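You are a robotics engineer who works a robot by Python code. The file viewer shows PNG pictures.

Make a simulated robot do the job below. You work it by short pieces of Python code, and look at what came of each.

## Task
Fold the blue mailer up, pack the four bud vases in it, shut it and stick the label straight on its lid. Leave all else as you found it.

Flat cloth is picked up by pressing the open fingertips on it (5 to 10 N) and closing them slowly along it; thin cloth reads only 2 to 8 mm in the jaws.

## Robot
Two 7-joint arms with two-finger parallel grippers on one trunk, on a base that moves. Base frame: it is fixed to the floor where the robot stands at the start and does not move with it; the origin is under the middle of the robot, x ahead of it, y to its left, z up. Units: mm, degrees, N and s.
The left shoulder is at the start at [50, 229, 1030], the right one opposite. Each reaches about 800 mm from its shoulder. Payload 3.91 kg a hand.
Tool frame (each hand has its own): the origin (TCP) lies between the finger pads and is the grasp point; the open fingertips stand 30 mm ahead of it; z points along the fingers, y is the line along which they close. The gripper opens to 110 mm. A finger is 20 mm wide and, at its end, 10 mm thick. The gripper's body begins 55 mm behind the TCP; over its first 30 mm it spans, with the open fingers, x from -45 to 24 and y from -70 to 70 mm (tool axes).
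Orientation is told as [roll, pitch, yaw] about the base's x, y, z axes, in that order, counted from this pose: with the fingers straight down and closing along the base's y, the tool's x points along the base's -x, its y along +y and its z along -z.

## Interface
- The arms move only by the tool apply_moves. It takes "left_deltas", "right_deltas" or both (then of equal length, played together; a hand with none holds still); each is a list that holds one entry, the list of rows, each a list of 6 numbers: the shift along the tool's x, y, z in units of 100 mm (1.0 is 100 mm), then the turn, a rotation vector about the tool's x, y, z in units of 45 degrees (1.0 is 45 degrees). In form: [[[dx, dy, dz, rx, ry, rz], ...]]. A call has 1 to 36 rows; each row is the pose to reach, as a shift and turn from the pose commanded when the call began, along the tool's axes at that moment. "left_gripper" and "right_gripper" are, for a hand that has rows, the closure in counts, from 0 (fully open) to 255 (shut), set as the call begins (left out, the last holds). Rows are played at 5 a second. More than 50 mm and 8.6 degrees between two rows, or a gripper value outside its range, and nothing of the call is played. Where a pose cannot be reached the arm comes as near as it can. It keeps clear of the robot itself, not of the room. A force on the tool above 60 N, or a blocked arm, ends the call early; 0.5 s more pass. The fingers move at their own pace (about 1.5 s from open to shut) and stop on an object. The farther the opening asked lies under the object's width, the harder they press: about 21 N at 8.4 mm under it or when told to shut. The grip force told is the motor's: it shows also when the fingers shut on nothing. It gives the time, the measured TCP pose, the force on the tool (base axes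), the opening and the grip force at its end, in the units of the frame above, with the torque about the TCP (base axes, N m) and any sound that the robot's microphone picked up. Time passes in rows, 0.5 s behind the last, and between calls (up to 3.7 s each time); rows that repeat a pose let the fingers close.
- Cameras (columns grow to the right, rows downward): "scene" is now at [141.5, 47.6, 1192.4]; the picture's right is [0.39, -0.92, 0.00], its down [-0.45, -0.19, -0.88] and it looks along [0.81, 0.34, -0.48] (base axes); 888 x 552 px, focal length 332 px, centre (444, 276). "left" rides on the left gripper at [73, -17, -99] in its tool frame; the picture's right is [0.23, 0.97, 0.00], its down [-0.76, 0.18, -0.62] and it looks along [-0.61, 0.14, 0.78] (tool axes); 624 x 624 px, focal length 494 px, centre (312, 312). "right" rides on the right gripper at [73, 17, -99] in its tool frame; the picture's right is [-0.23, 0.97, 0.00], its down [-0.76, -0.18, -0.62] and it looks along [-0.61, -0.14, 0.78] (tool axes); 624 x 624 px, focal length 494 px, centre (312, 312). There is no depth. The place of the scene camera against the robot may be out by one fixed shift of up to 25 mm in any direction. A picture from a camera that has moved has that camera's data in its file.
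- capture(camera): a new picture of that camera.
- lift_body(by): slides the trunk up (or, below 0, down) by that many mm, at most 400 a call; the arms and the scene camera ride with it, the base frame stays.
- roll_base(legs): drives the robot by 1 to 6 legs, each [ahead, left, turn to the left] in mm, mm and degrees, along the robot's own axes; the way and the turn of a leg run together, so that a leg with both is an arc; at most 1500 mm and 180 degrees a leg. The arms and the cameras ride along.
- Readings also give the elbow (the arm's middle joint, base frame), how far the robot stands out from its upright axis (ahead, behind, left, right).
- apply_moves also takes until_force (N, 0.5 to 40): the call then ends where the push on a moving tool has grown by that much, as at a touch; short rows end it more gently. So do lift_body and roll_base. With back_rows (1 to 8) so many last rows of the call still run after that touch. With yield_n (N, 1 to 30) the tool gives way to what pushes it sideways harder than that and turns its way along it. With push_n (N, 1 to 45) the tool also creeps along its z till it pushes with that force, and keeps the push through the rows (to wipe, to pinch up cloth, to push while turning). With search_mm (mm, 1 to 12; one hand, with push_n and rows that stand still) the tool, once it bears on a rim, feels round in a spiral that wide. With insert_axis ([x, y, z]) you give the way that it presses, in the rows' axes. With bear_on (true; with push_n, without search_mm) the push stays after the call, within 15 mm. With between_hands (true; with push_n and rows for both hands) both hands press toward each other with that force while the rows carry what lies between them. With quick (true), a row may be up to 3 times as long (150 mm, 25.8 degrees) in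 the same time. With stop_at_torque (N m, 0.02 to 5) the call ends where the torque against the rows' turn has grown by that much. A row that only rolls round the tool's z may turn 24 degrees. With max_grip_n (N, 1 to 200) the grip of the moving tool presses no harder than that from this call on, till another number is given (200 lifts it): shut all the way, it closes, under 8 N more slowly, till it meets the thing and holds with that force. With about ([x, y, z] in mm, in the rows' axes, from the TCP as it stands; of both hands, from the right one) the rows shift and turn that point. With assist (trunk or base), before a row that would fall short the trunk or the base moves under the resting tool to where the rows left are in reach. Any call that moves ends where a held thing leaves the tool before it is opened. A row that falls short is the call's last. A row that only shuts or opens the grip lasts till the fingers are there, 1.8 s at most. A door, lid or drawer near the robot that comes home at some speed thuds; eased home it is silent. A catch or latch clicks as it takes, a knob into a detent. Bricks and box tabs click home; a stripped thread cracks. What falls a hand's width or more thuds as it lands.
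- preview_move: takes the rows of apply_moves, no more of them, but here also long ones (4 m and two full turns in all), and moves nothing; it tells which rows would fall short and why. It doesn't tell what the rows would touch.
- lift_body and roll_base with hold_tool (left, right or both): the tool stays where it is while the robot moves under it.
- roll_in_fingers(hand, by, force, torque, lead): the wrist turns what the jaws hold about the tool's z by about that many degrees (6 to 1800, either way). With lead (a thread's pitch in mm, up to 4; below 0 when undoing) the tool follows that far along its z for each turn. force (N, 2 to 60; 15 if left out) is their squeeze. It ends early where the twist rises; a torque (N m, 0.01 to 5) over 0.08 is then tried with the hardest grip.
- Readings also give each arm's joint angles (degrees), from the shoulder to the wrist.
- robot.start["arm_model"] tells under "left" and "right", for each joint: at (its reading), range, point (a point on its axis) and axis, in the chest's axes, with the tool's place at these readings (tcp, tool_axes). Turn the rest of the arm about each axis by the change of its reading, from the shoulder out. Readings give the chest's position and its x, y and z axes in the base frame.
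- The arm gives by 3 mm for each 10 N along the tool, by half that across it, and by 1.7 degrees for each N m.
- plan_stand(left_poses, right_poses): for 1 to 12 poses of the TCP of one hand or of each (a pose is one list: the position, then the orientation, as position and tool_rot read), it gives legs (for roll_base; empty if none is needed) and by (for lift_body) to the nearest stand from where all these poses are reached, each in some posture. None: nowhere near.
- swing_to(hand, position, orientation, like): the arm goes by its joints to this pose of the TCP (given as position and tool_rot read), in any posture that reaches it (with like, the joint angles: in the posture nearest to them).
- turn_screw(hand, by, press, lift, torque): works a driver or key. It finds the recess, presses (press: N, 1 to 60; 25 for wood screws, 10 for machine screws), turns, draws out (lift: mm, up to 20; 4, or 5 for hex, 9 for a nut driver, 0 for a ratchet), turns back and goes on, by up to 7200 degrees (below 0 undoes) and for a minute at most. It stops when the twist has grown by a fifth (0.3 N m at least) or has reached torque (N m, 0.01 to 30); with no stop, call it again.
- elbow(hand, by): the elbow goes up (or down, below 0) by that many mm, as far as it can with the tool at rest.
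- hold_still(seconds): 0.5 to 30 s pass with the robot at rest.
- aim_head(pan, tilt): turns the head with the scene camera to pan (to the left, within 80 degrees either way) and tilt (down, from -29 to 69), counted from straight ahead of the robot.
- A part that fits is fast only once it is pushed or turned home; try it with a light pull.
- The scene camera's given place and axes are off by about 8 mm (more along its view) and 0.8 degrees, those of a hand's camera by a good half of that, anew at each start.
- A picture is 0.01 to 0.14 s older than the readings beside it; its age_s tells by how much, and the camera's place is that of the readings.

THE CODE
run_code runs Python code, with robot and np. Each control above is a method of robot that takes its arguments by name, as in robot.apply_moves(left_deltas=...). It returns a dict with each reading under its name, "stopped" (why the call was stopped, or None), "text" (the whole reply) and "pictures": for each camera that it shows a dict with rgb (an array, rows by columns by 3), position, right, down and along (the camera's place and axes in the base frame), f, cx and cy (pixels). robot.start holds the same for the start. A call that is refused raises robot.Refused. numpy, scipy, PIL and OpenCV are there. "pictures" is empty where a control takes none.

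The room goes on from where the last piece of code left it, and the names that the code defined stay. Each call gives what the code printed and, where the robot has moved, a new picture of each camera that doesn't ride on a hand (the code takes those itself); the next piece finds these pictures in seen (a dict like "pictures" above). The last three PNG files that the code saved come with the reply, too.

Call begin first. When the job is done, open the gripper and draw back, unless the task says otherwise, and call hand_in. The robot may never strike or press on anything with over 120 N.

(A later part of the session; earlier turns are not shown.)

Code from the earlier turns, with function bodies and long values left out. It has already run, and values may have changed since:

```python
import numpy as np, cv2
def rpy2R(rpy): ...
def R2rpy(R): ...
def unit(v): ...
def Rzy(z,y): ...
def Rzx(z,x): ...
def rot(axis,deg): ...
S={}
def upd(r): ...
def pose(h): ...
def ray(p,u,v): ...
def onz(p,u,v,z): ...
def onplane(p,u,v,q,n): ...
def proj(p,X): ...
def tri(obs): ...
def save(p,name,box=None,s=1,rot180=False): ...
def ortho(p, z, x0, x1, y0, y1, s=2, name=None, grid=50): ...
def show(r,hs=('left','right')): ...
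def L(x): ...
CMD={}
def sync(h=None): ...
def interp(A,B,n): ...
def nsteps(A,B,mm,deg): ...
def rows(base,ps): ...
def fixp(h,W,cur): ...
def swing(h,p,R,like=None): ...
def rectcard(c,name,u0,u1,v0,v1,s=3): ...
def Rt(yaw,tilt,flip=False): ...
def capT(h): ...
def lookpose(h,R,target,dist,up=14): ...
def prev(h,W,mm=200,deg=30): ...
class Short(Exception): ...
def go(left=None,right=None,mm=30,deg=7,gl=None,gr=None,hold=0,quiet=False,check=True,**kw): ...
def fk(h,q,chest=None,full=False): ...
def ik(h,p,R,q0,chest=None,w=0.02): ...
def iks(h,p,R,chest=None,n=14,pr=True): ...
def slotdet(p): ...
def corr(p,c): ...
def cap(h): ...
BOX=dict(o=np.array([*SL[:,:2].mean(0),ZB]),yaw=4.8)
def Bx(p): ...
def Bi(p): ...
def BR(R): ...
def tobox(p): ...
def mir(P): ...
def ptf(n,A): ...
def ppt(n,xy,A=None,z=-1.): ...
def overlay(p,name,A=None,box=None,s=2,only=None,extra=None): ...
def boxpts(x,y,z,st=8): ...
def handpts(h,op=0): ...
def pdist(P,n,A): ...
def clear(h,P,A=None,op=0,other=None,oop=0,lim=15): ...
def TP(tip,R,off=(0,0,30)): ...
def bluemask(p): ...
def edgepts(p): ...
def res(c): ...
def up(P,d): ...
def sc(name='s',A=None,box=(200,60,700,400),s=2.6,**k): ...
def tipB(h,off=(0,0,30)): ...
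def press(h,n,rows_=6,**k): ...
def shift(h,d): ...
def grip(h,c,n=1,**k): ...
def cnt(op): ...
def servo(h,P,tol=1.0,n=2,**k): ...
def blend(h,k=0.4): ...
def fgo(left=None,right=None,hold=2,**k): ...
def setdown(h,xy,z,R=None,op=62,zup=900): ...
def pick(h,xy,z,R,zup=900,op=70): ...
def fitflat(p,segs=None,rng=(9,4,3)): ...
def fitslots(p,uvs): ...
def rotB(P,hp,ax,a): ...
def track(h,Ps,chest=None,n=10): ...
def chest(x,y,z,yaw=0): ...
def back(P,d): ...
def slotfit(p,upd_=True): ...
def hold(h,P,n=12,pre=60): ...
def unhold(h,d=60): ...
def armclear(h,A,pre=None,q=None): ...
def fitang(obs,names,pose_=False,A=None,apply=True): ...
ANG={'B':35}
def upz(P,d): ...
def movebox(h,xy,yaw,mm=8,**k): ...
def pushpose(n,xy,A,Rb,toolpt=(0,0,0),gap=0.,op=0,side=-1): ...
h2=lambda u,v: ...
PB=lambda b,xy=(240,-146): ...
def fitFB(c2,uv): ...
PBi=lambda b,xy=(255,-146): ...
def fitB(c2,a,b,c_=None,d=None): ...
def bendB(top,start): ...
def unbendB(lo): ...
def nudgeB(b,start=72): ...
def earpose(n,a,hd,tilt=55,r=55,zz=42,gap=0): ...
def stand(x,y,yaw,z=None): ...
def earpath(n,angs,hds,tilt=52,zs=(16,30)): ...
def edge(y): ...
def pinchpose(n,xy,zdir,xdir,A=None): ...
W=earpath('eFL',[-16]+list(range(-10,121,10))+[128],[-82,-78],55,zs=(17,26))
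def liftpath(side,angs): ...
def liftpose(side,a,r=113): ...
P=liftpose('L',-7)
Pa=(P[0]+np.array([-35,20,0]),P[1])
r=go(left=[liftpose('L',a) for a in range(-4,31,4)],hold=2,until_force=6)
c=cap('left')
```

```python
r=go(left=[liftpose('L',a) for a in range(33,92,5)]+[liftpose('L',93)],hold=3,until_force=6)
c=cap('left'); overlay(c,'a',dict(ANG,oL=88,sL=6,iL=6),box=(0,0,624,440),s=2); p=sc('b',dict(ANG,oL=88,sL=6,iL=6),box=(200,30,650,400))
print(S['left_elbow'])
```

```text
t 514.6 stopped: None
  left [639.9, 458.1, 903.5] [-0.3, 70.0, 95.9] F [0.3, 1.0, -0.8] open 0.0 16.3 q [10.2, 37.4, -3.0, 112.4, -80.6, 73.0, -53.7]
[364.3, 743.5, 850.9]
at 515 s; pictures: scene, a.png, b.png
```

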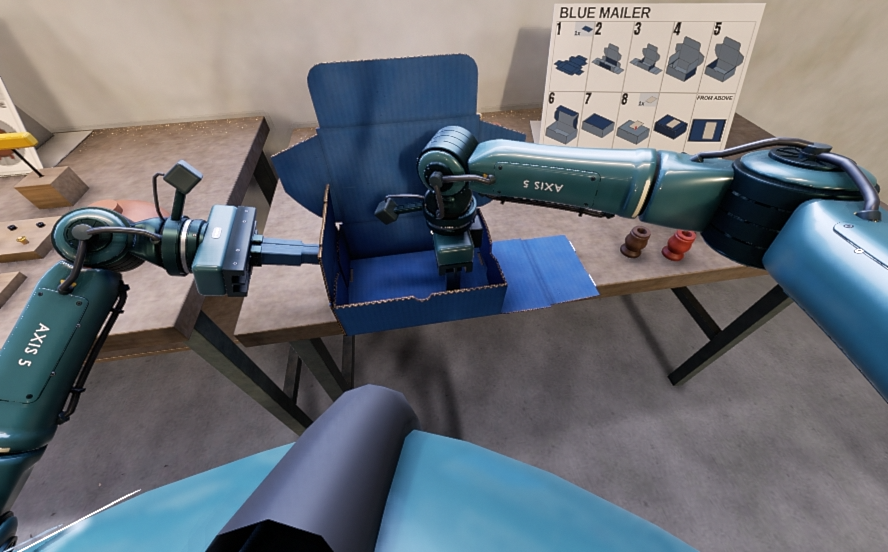

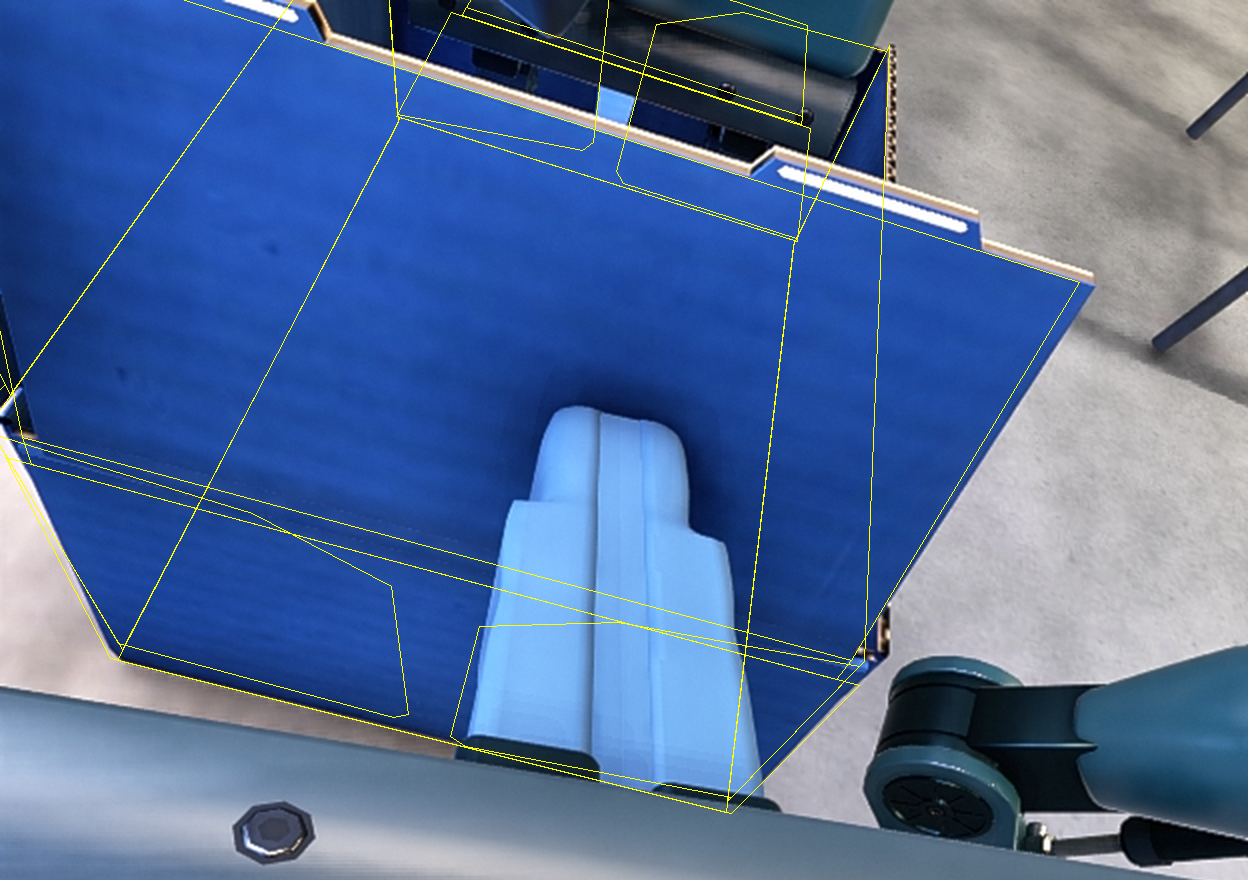

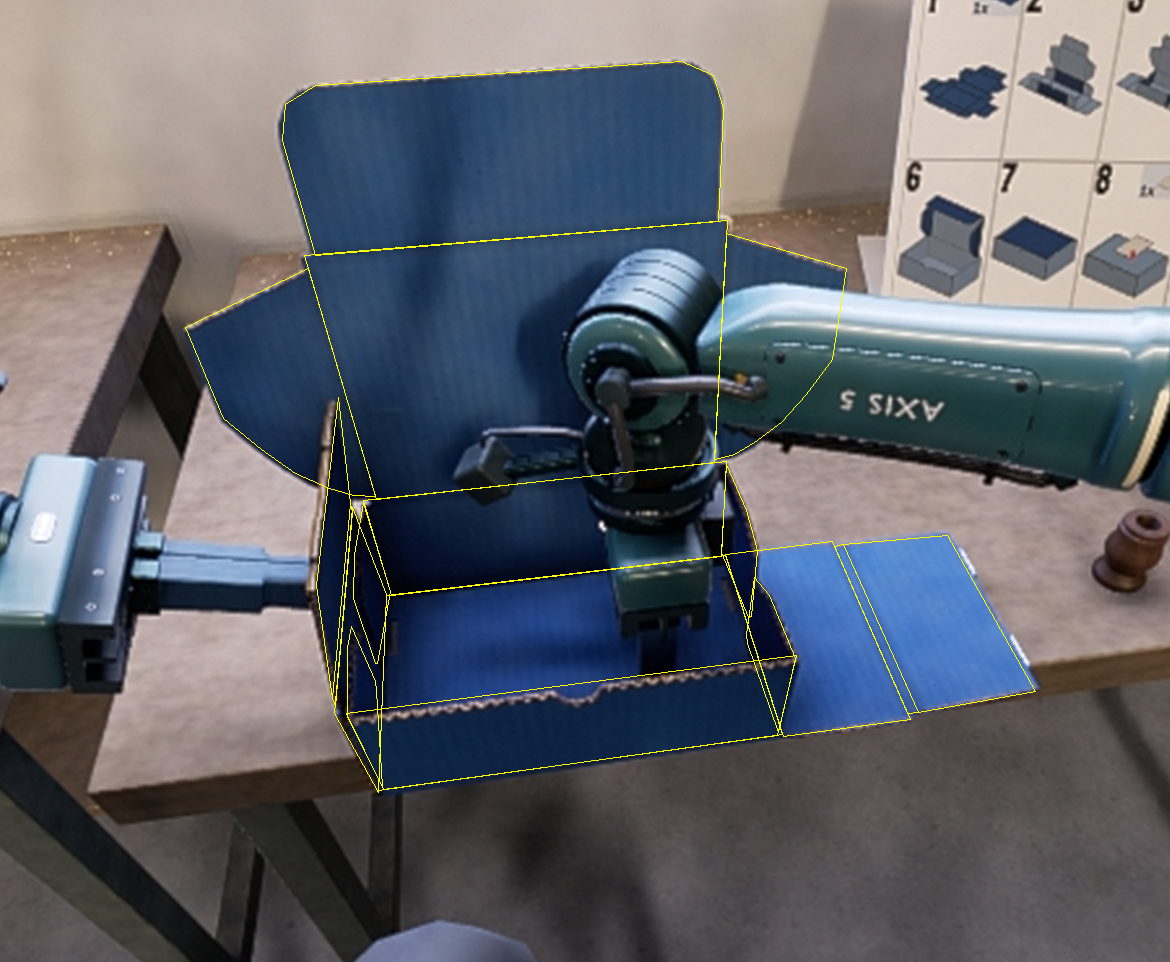

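```python
go(left=[liftpose('L',a) for a in range(85,39,-5)],hold=1)
fgo(left=[up(back(CMD['left'],50),30)],quiet=True)
ANG.update(oL=52,sL=0,iL=0)
unhold('right',20)
HR=TP([-5,-84,0],Rt(90,0)); print(clear('right',HR,op=50,lim=25))
hold('right',HR,25,pre=15)
def cage(side,o,phi,dA=52,X=0):
    sy=1 if side=='L' else -1; A=dict(ANG); A.update({'o'+side:o,'s'+side:phi/2,'i'+side:phi/2}); n='i'+side
    def AB(A,ph):
        cA=ppt(n,(X,sy*(203.5+dA)),A,z=-2.5); return cA,np.array([X,sy*121,np.interp(ph,[70,120,180],[35,30,cA[2] if ph>=175 else 26])])
    ph=max(phi,70); A2=dict(A); A2.update({'o'+side:90,'s'+side:ph/2,'i'+side:ph/2})
    a,b=AB(A2,ph); op=np.linalg.norm(b-a); d=(b-a)/op; e=np.arctan2(sy*d[1],-d[2]); e=min(e,np.pi/2)
    d=np.array([0,sy*np.sin(e),-np.cos(e)])
    Rb=Rzx([0,-sy*np.cos(e),-np.sin(e)],[-1,0,0]); cA=AB(A,ph)[0]; nA=-ptf(n,A)[0][:,2]
    s=max(0,10*(d@nA))
    mid=cA+nA*s+d*op/2
    return TP(mid,Rb),op,A
ST=[(42,0),(60,0),(75,0),(90,0)]+[(90,p) for p in range(15,181,15)]
for o,ph in ST:
    P,op,A=cage('L',o,ph); print(o,ph,P[0],round(op),clear('left',P,A,op=op,lim=14,other=CMD['right'],oop=50))
track('left',[cage('L',*s)[0] for s in ST],n=8); print(S['left_joint angles'])
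```

```text
t 517.0 stopped: None
  left [599.3, 548.6, 851.4] [0.7, 70.2, 129.1] F [-0.5, 0.8, -1.0] open 0.0 16.8 q [-25.8, 29.7, 20.8, 128.3, -94.8, 54.0, -49.4]
{'f:base': 0.0, 'BODY:F': 8.2, 'BODY:B': 20.3, 'BODY:eFR': 9.3, 'BODY:eBR': 8.5, 'BODY:lid': 19.1, 'BODY:fR': 19.1, 'zf': 0.0, 'zb': 85.0}
  >> ["stopped in row 7 (right hand): the force on the tool changed by as much as was asked; the commanded pose now lies on the row's line, as far along as the tool got"]
t 523.5 stopped: None
  right [662.2, 227.4, 813.4] [0.0, 0.0, -88.5] F [-5.6, -4.3, 24.2] open 49.5 0.1 q [78.2, 20.3, -90.1, 86.6, -100.8, 85.3, -32.4]
42 0 [660.1 591.4 849.1] 86 {'f:iL': 0.5, 'zf': 7.4, 'zb': 48.0, 'hands': 202.0}
60 0 [660.7 559.8 879.2] 86 {'f:iL': 0.5, 'zf': 37.4, 'zb': 78.0, 'hands': 170.0}
75 0 [661.4 526.6 895.8] 86 {'f:iL': 0.5, 'zf': 54.1, 'zb': 95.0, 'hands': 137.0}
90 0 [662.2 489.7 902.9] 86 {'f:iL': 0.5, 'zf': 61.2, 'zb': 102.0, 'hands': 100.0}
90 15 [662.5 473.  902.6] 86 {'f:iL': 0.5, 'zf': 60.8, 'zb': 102.0, 'hands': 84.0}
90 30 [662.9 456.9 897.3] 86 {'f:iL': 0.5, 'zf': 55.6, 'zb': 96.0, 'hands': 68.0}
90 45 [663.2 443.7 888.3] 86 {'f:iL': 0.5, 'zf': 46.6, 'zb': 87.0, 'hands': 54.0}
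90 60 [663.4 434.4 877.4] 86 {'f:eFL': 3.7, 'f:eBL': 4.6, 'f:oL': 6.0, 'f:iL': 0.5, 'zf': 35.7, 'zb': 76.0, 'hands': 45.0}
90 75 [663.5 428.1 867.5] 85 {'f:eFL': -0.8, 'f:eBL': 0.1, 'f:oL': 1.5, 'f:iL': 0.5, 'zf': 27.0, 'zb': 70.0, 'hands': 38.0}
90 90 [663.6 423.8 862.6] 78 {'f:eFL': -0.8, 'f:eBL': 0.1, 'f:oL': 1.5, 'f:iL': 0.5, 'zf': 26.5, 'zb': 77.0, 'hands': 37.0}
90 105 [663.6 421.1 857.1] 70 {'f:eFL': -0.8, 'f:eBL': 0.1, 'f:oL': 1.5, 'f:iL': 0.5, 'zf': 26.0, 'zb': 84.0, 'hands': 44.0}
90 120 [663.7 419.9 851.5] 60 {'f:eFL': -0.8, 'f:eBL': 0.1, 'f:oL': 1.5, 'f:iL': 0.5, 'zf': 25.6, 'zb': 89.0, 'hands': 48.0}
90 135 [663.6 420.1 846.6] 49 {'f:eFL': -0.8, 'f:eBL': 0.1, 'f:oL': 1.5, 'f:iL': 0.5, 'zf': 25.9, 'zb': 95.0, 'hands': 38.0}
90 150 [663.6 421.4 842.4] 37 {'f:eFL': -0.8, 'f:eBL': 0.1, 'f:oL': 1.5, 'f:iL': 0.5, 'zf': 26.1, 'zb': 102.0, 'hands': 30.0}
90 165 [663.6 423.8 839.2] 24 {'f:eFL': -0.8, 'f:eBL': 0.0, 'f:oL': 1.5, 'f:sL': 5.1, 'f:iL': 0.5, 'zf': 26.4, 'zb': 108.0, 'hands': 25.0}
90 180 [663.5 428.6 837. ] 11 {'f:eFL': -0.9, 'f:eBL': -0.0, 'f:oL': 1.5, 'f:sL': 0.7, 'f:iL': 0.5, 'zf': 25.5, 'zb': 110.0, 'hands': 26.0}
   left [ 17.  64. -18.  96. 113. -75.  17.] -> [ 86.  38. -97. 102.  85. -81.  73.] minmargin 34 maxerr 0.0 elbow z 951
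   left [ 55.  77. -72.  96. 134. -59.   6.] -> [ 86.  38. -97. 102.  85. -81.  73.] minmargin 34 maxerr 0.0 elbow z 951
   left [ -51.  136.   -4.   96. -151.  -52.  -49.] -> [ -65.  146.   47.  108.  -77.   53. -109.] minmargin 1 maxerr 94.3 elbow z 1192
   left [  14.   59.  -12.   96.  -71.   79. -161.] -> [  89.   37. -101.  102.  -93.   79. -107.] minmargin 11 maxerr 0.0 elbow z 941
   left [109.   0. 136.  96. -96. -93. -77.] -> [ 112.  -22.  146.   81. -120.  -69.  -30.] minmargin 1 maxerr 96.8 elbow z 1180
   left [ 112.   73. -140.   96.  -24.   50.  171.] -> [ 110.   32. -146.   87.  -19.   42.  171.] minmargin 1 maxerr 142.3 elbow z 1117
[-32.0, 31.1, 35.6, 134.0, -85.3, 60.4, -47.5]
at 524 s; pictures: scene
```

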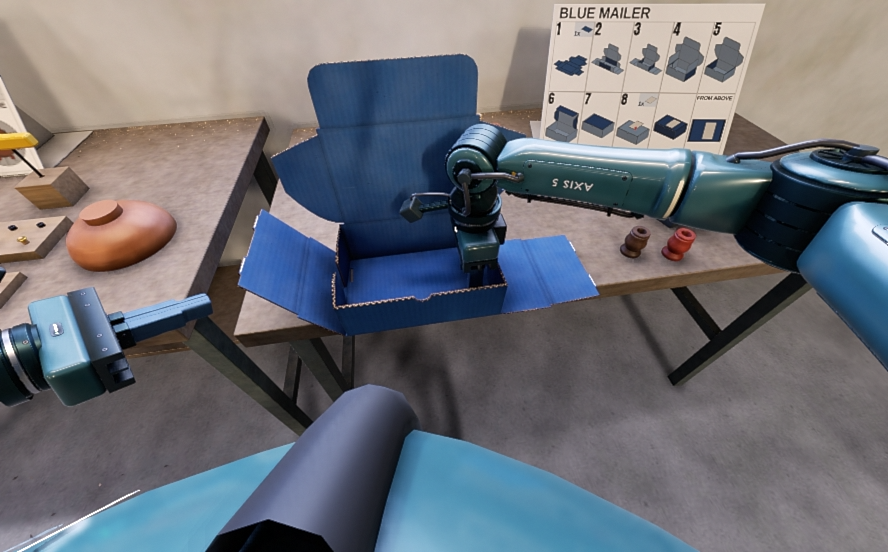

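```python
ANG.update(oL=46,eFL=89,eBL=89)
fgo(left=[(np.array([600,650,1060.]),BR(Rt(-70,55)))],quiet=True)
P0,op,_=cage('L',33,0); print(P0[0],op)
swing('left',[620,660,1060],P0[1],like=[70,77,-72,96,134,-59,6])
fgo(left=[up(back(P0,45),40)],gl=cnt(op+1),hold=4); print(S['left_elbow'])
c=cap('left'); overlay(c,'a',box=(0,0,624,440),s=2)
print(clear('left',CMD['left'],op=op,lim=30),clear('left',P0,op=op,lim=30))
```

```text
[659.8 603.  831. ] 86.43175940635675
t 530.8 stopped: None
  left [620.3, 658.6, 1060.4] [-51.1, 0.0, 1.3] F [-0.2, 1.2, -0.3] open 0.0 16.7 q [14.0, 98.4, -4.7, 98.5, 148.3, -82.4, 17.0]
t 533.2 stopped: None
  left [659.4, 638.4, 899.1] [-50.8, 0.0, 1.3] F [0.3, 0.8, -0.1] open 87.4 0.1 q [-43.0, 104.4, 21.0, 94.3, 156.3, -61.3, -7.5]
[386.4, 849.1, 1131.6]
{'zf': 57.6, 'zb': 98.0} {'zf': -10.8, 'zb': 30.0}
at 533 s; pictures: scene, a.png
```

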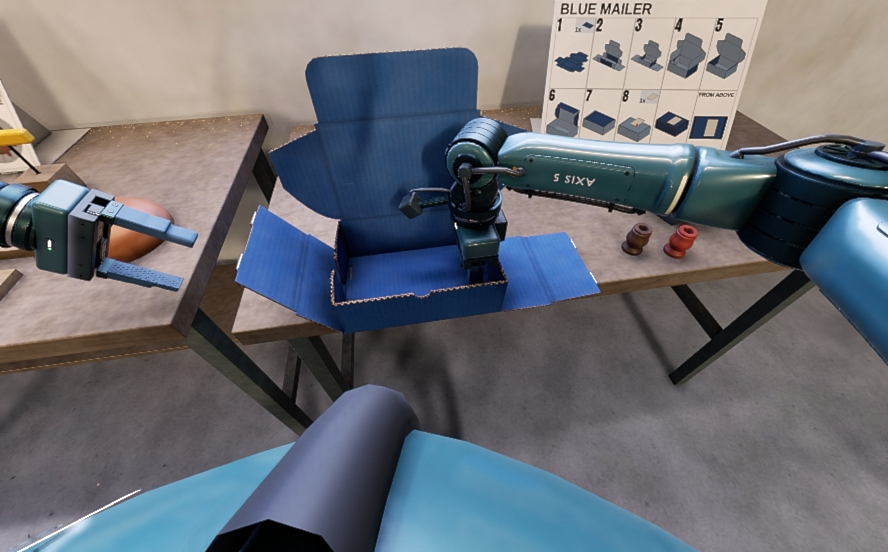

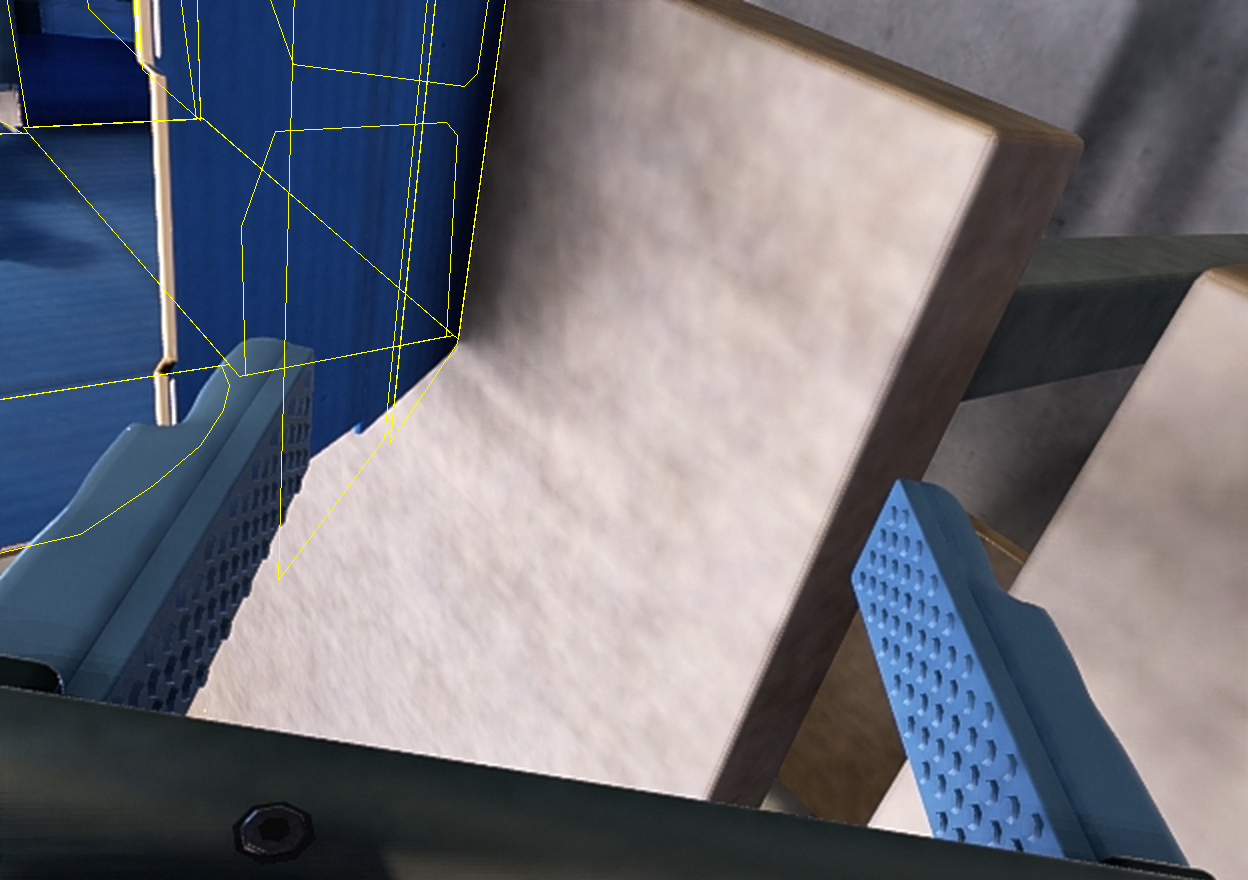

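```python
ANG.update(oL=55)
ST=[(48,0),(60,0),(75,0),(90,0)]+[(90,p) for p in range(15,181,15)]
_=prev('left',[cage('L',*s)[0] for s in ST])
r=upd(robot.elbow(hand='left',by=-120)); show(r,['left']); print(S['left_elbow'])
_=prev('left',[cage('L',*s)[0] for s in ST])
```

```text
left hand would fall short: row 15, 16 (row 15: joint 1, 2 at its end (1 is at the shoulder); short by 3.0 mm and 6.0 degrees; another posture of the arm reaches the last pose; with assist the robot looks for a place from which the rows are in reach)
t 534.1 stopped: None
  left [659.3, 638.7, 899.0] [-50.8, 0.0, 1.3] F [-0.2, 0.3, 0.0] open 87.4 0.0 q [-55.1, 100.0, 37.5, 94.2, 149.3, -63.6, -2.5]
[382.6, 859.0, 1109.8]
left hand would fall short: row 15, 16 (row 15: joint 1, 2 at its end (1 is at the shoulder); short by 3.0 mm and 6.0 degrees; another posture of the arm reaches the last pose; with assist the robot looks for a place from which the rows are in reach)
at 534 s; pictures: scene
```

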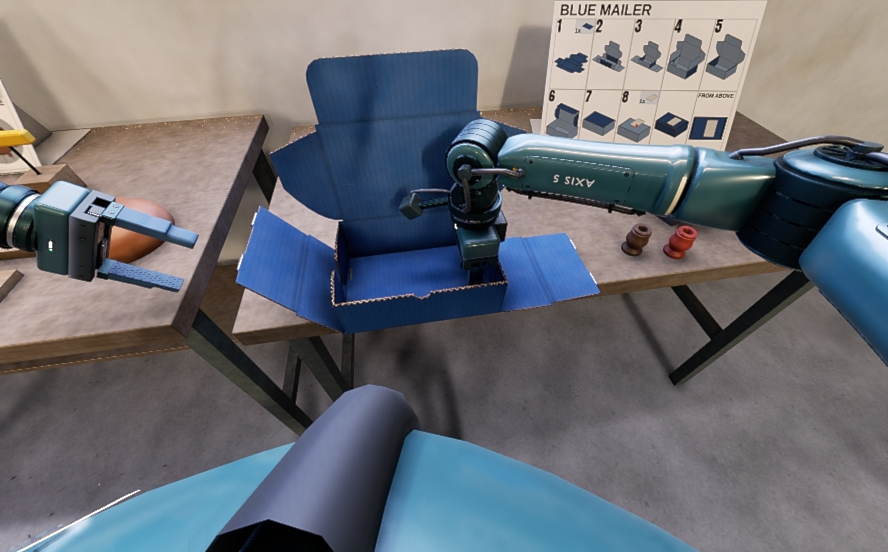

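```python
Pw=(np.array([620,560,1060.]),cage('L',90,120)[0][1])
fgo(left=[up(CMD['left'],120),Pw],quiet=True); print(S['left_joint angles'])
o=iks('left',*Pw)
swing('left',*Pw,like=[70,55,-65,110,105,-80,45])
Pa=up(back(cage('L',48,0)[0],45),5)
_=prev('left',[up(Pa,80),Pa]+[cage('L',*s)[0] for s in ST],mm=50,deg=15)
```

```text
[-29.4, 111.7, 45.5, 111.3, 131.3, -77.6, 43.8]
   left [  92.   72.  -65.  111.  -63.   94. -125.] margin 21 elbow [ 428.  835. 1101.]
   left [ 87.  71. -59. 111. 116. -96.  56.] margin 19 elbow [ 432.  833. 1092.]
   left [ 152.  -20.  137.  111. -125.  -84.  -49.] margin 3 elbow [ 413.  454. 1344.]
t 540.7 stopped: None
  left [620.7, 560.9, 1060.3] [-25.9, -0.2, 1.3] F [0.4, -0.5, 0.3] open 87.4 0.1 q [81.7, 69.8, -52.0, 111.0, 114.8, -98.0, 56.7]
every row is in reach
at 541 s; pictures: scene
```

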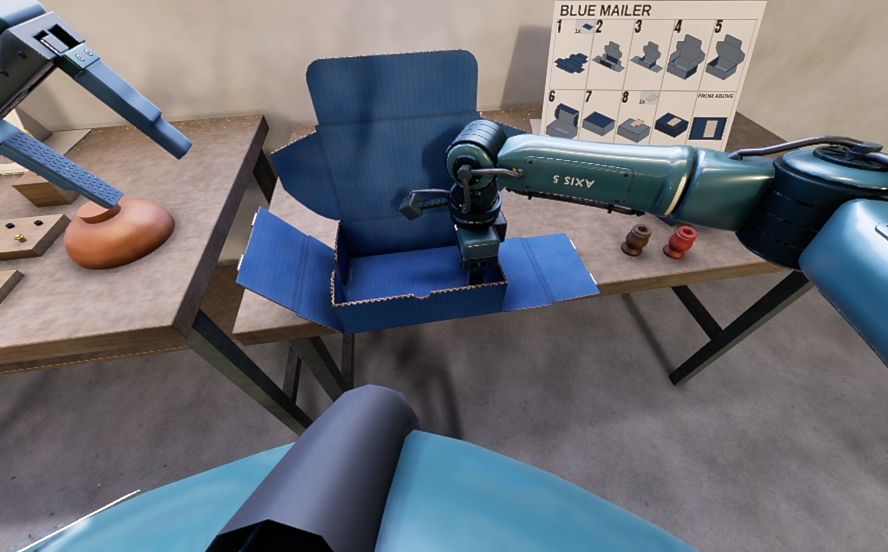

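```python
fgo(left=[up(Pa,80),Pa,cage('L',48,0)[0]],mm=25); print(S['left_elbow'])
r=go(left=[cage('L',*s)[0] for s in [(55,0),(62,0),(69,0),(76,0),(83,0),(90,0)]],hold=1,until_force=8)
if not r['stopped']:
    r=go(left=[cage('L',90,p)[0] for p in range(10,61,10)],hold=3,until_force=8)
A=dict(ANG,oL=90,sL=30,iL=30)
c=cap('left'); overlay(c,'a',A,box=(0,0,624,440),s=2); p=sc('b',A,box=(250,120,550,380),s=4)
```

```text
t 543.4 stopped: None
  left [659.3, 582.2, 858.1] [-50.9, 0.0, 1.0] F [0.2, 0.1, 0.2] open 87.4 0.1 q [47.5, 76.7, -60.2, 98.5, 130.1, -61.2, 10.6]
[388.0, 851.9, 1033.7]
t 548.0 stopped: None
  left [662.8, 490.0, 903.2] [-50.9, -0.1, 1.0] F [0.6, 0.7, -1.5] open 86.8 0.0 q [57.3, 68.4, -62.3, 107.0, 119.2, -57.4, 32.0]
t 551.3 stopped: None
  left [664.6, 434.0, 879.2] [-51.1, -0.1, 0.9] F [-1.0, 0.3, 1.8] open 87.2 0.1 q [59.3, 60.7, -67.9, 106.9, 112.2, -51.5, 38.4]
at 551 s; pictures: scene, a.png, b.png
```

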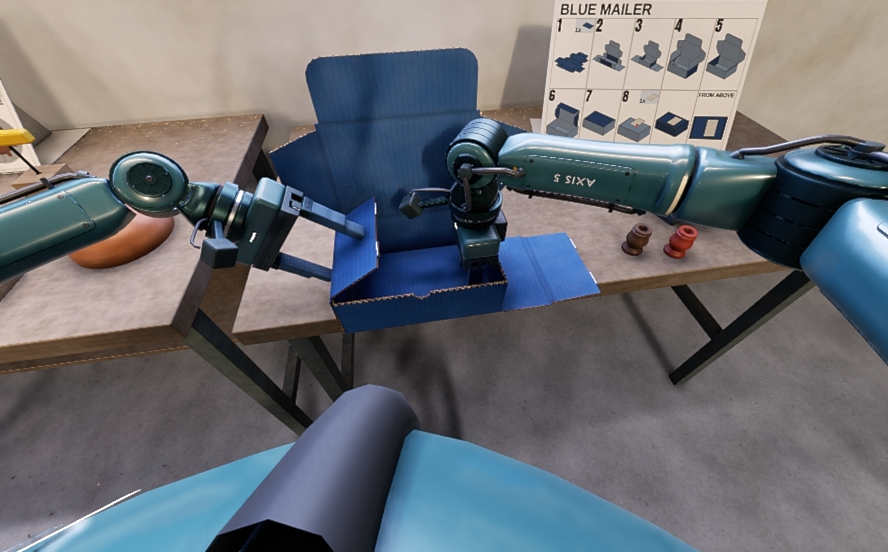

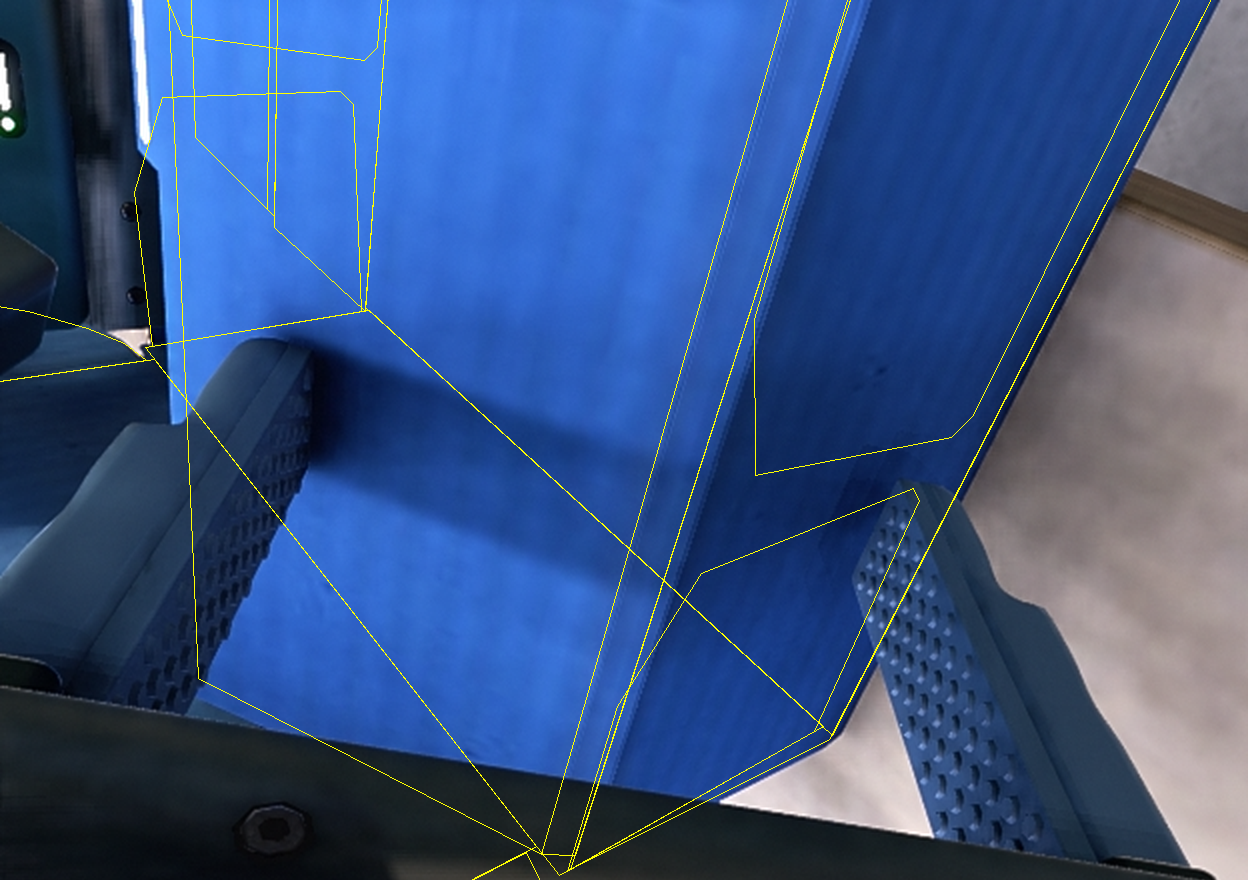

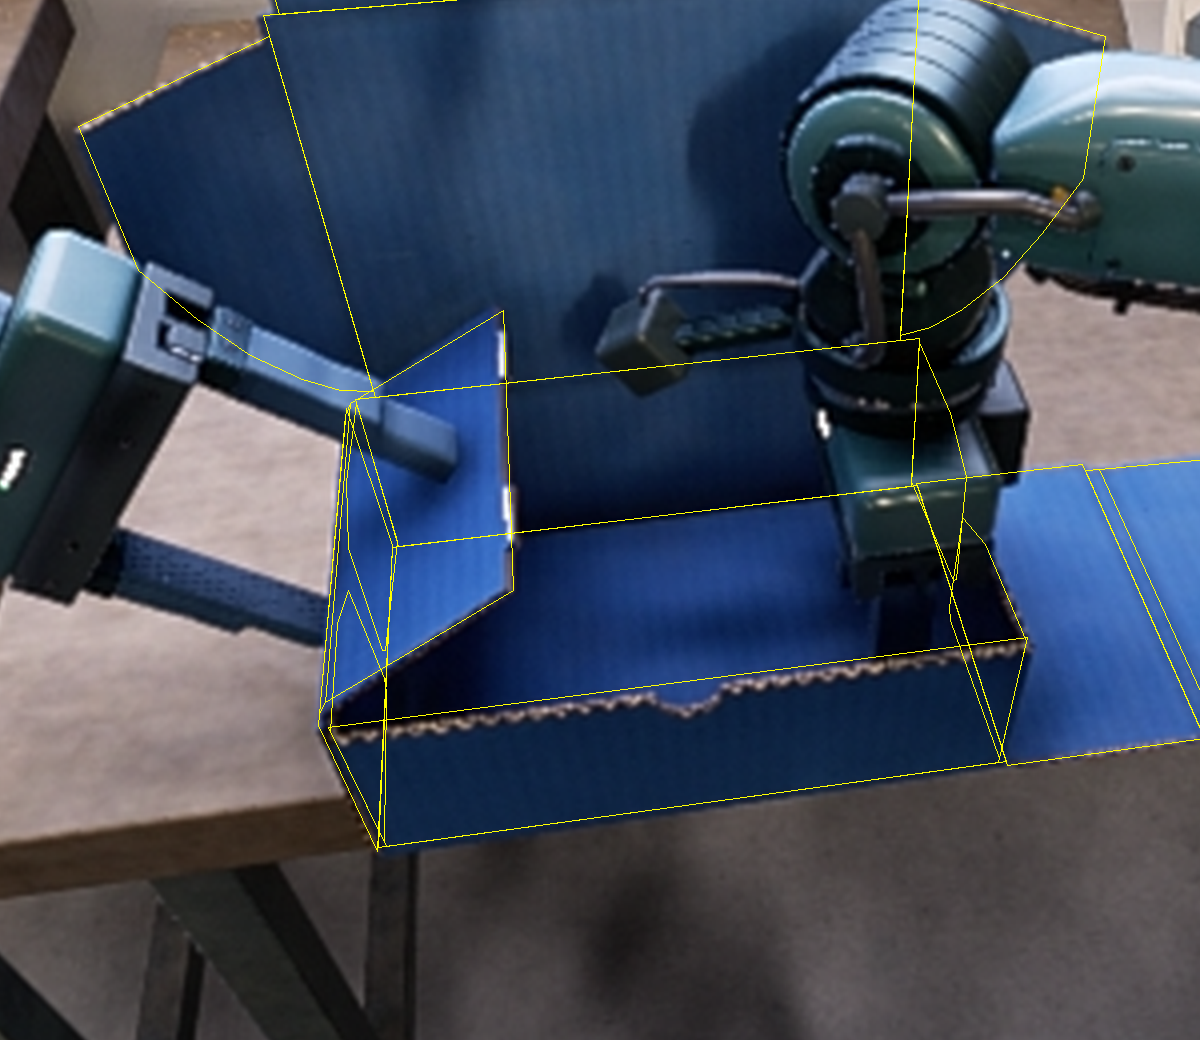

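```python
def rollstep(side,ph,off=1.0):
    h='left' if side=='L' else 'right'; sy=1 if side=='L' else -1
    P,op,A=cage(side,90,ph); P=(P[0]+rot([0,0,1],BOX['yaw'])@np.array([0,sy*off,0]),P[1])
    r=go(**{h:[P],'g'+h[0]:cnt(op)},mm=4,deg=3,hold=1,quiet=True)
    print(ph,'op',round(op,1),S[h+'_opening'],'grip',S[h+'_grasp_force'],'F',S[h+'_force'],r['stopped']); return r
for ph in [72,84,93,101,109,116,123,130,136]:
    r=rollstep('L',ph)
    if r['stopped'] or np.linalg.norm(S['left_force'])>12: break
A=dict(ANG,oL=90,sL=ph/2,iL=ph/2)
c=cap('left'); overlay(c,'a',A,box=(0,0,624,440),s=2); p=sc('b',A,box=(250,120,550,380),s=4)
```

```text
72 op 85.7 86.5 grip 1.1 F [0.1, -0.8, 2.8] None
84 op 80.7 80.8 grip 0.8 F [-0.2, 0.4, 2.3] None
93 op 76.3 76.2 grip 0.7 F [-0.7, -0.2, 2.6] None
101 op 71.9 72.9 grip 1.3 F [0.8, -0.7, 2.2] None
109 op 67.1 68.2 grip 0.8 F [-0.2, -0.1, 2.3] None
116 op 62.6 63.5 grip 0.2 F [-0.6, -0.8, 2.4] None
123 op 57.7 57.7 grip 0.9 F [-0.5, -1.0, 1.3] None
130 op 52.6 53.0 grip 1.1 F [0.3, 0.5, 2.7] None
136 op 48.0 48.1 grip 0.9 F [0.1, -2.8, 0.9] None
at 560 s; pictures: scene, a.png, b.png
```

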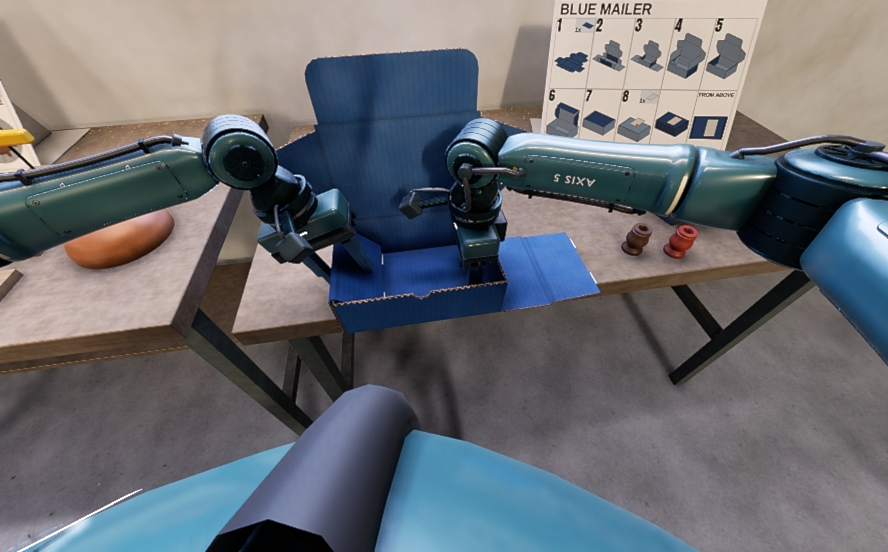

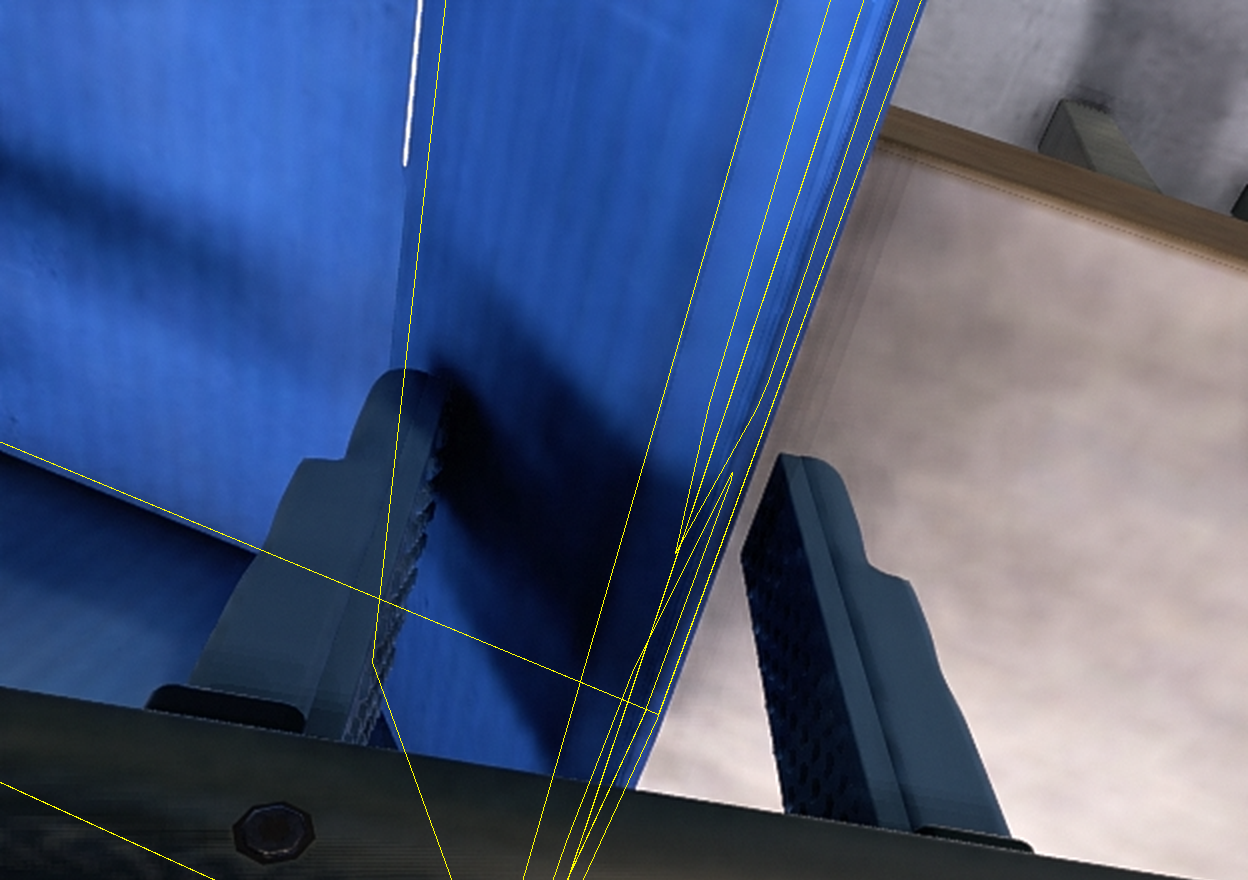

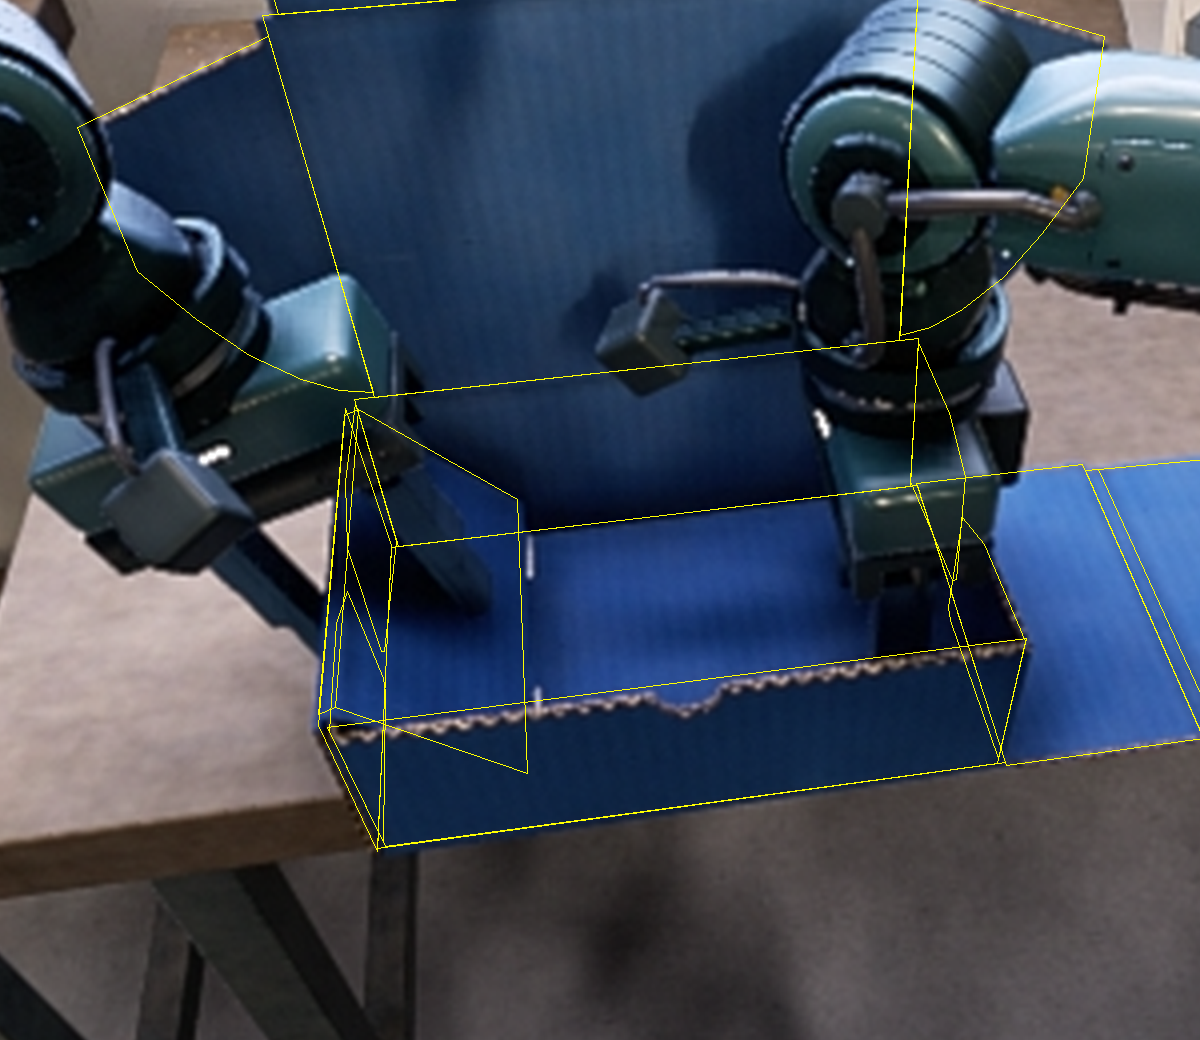

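```python
for ph in [142,148,154,160,165,170,175,180]:
    r=rollstep('L',ph,off=0)
    if r['stopped'] or np.linalg.norm(S['left_force'])>15: break
A=dict(ANG,oL=90,sL=ph/2,iL=ph/2)
c=cap('left'); overlay(c,'a',A,box=(0,0,624,440),s=2); c2=cap('right'); p=sc('b',A,box=(250,120,550,380),s=4)
```

```text
142 op 43.3 44.1 grip 0.4 F [-0.7, -1.7, 1.8] None
148 op 38.4 39.1 grip 1.0 F [-0.3, -1.5, 2.4] None
  !! err left [ 1.3 -0.5  3. ] 0.3
154 op 33.4 34.0 grip 0.9 F [-0.2, -2.0, 1.5] None
160 op 28.2 28.5 grip 0.7 F [-0.1, -1.9, 0.0] None
165 op 23.9 24.2 grip 1.8 F [-1.2, -3.6, 4.4] None
  !! err left [ 2.1 -3.8  2.8] 1.1
170 op 19.5 23.0 grip 9.7 F [1.8, -9.6, 4.0] None
  !! err left [ 2.2 -5.6  3.6] 1.8
175 op 15.0 23.0 grip 19.9 F [1.0, -11.2, 6.0] None
  !! err left [ 0.2 -6.   5.1] 1.8
180 op 10.5 23.0 grip 19.9 F [1.1, -13.8, 4.7] None
at 564 s; pictures: scene, a.png, b.png
```

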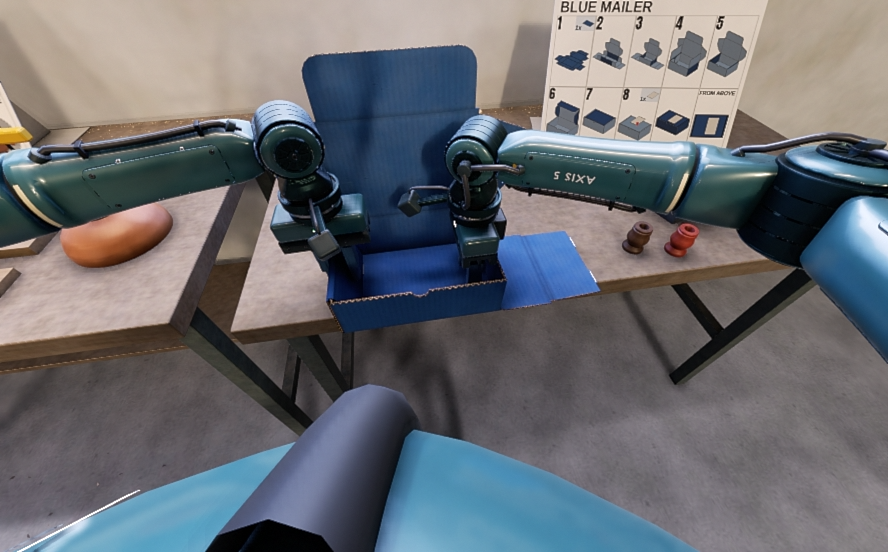

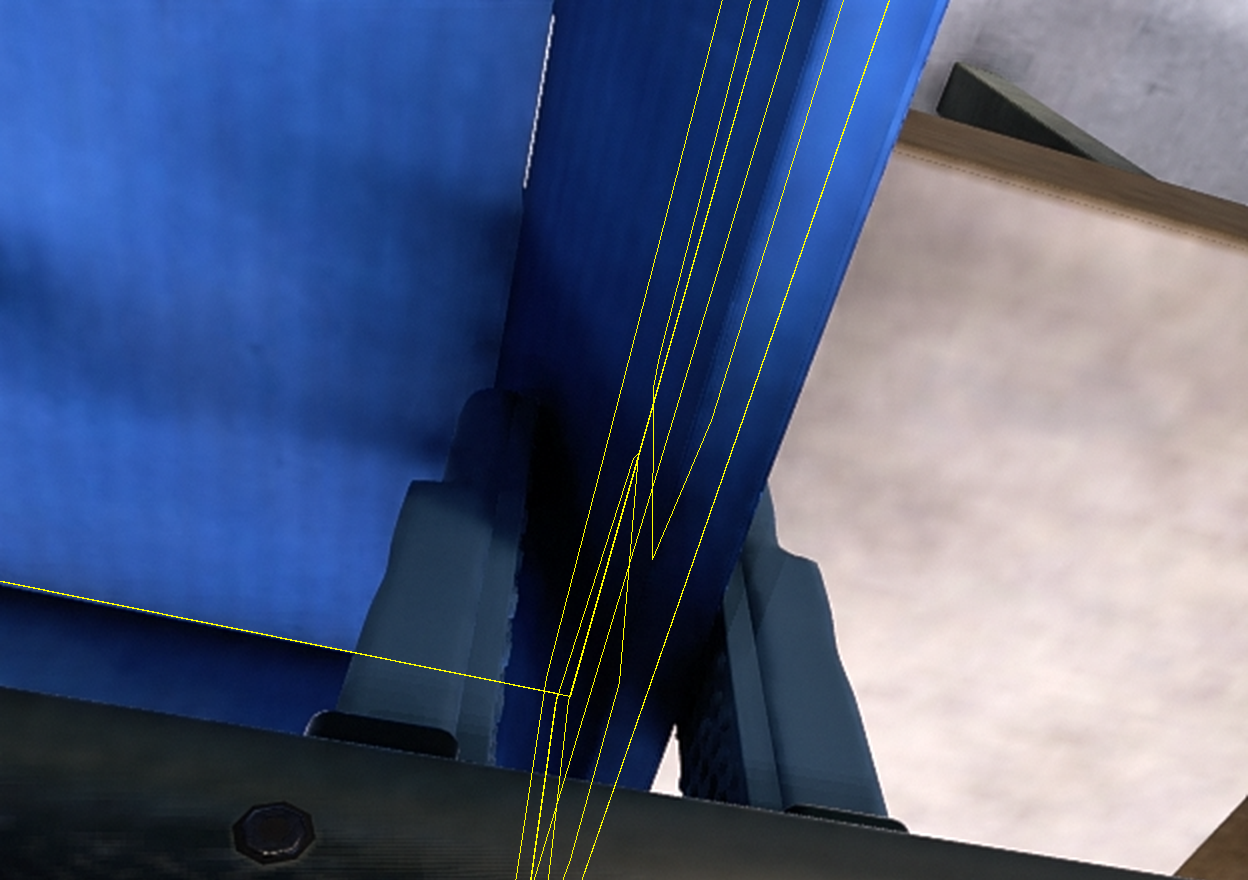

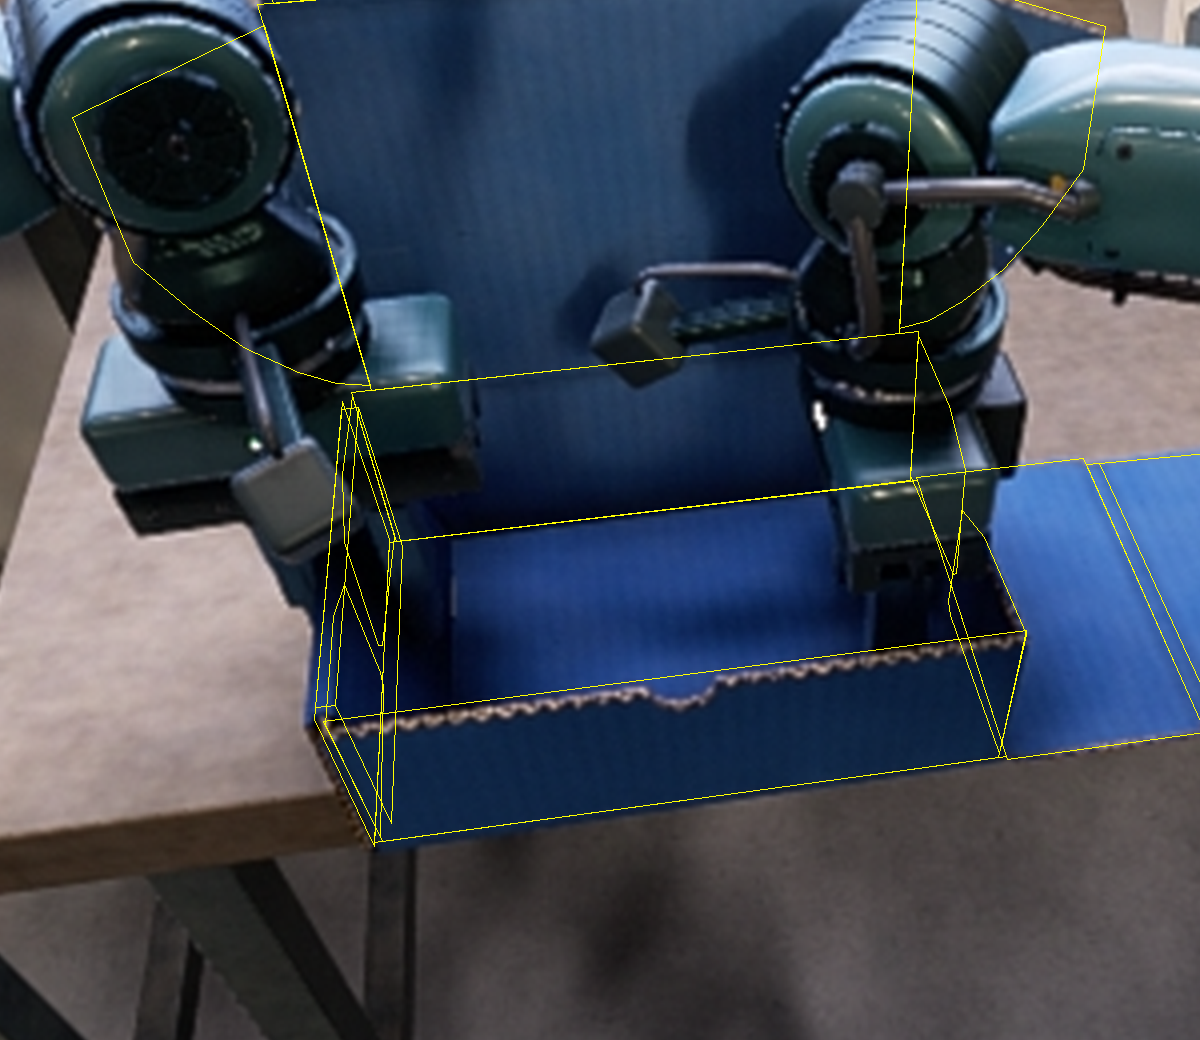

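```python
p_,R_=pose('left'); go(left=[(p_+np.array([0,-1,0]),R_)],hold=3)
unhold('right',110)
fgo(right=[lookpose('right',Rt(60,50),Bx([-20,95,35]),250,up=10)],gr=0,hold=4)
print(clear('right',CMD['right'],op=110,lim=30,other=pose('left'),oop=20),S['left_force'],S['left_opening'])
c2=cap('right'); save(c2,'a',(0,0,624,440),2)
```

```text
t 565.2 stopped: None
  left [663.7, 422.8, 842.1] [-1.9, -0.1, 1.4] F [0.2, -0.5, -2.3] open 22.4 19.0 q [80.1, 38.5, -86.6, 102.5, 82.3, -87.1, 72.8]
t 569.8 stopped: None
  right [620.2, 345.2, 928.3] [-0.1, 49.9, -119.9] F [-0.1, -0.4, -0.1] open 109.7 0.1 q [67.8, 29.5, -72.4, 117.6, -118.7, 56.0, 18.1]
{'zf': 119.2, 'zb': 147.0, 'hands': 1.0} [0.1, 1.0, 0.7] 21.6
at 570 s; pictures: scene, a.png
```

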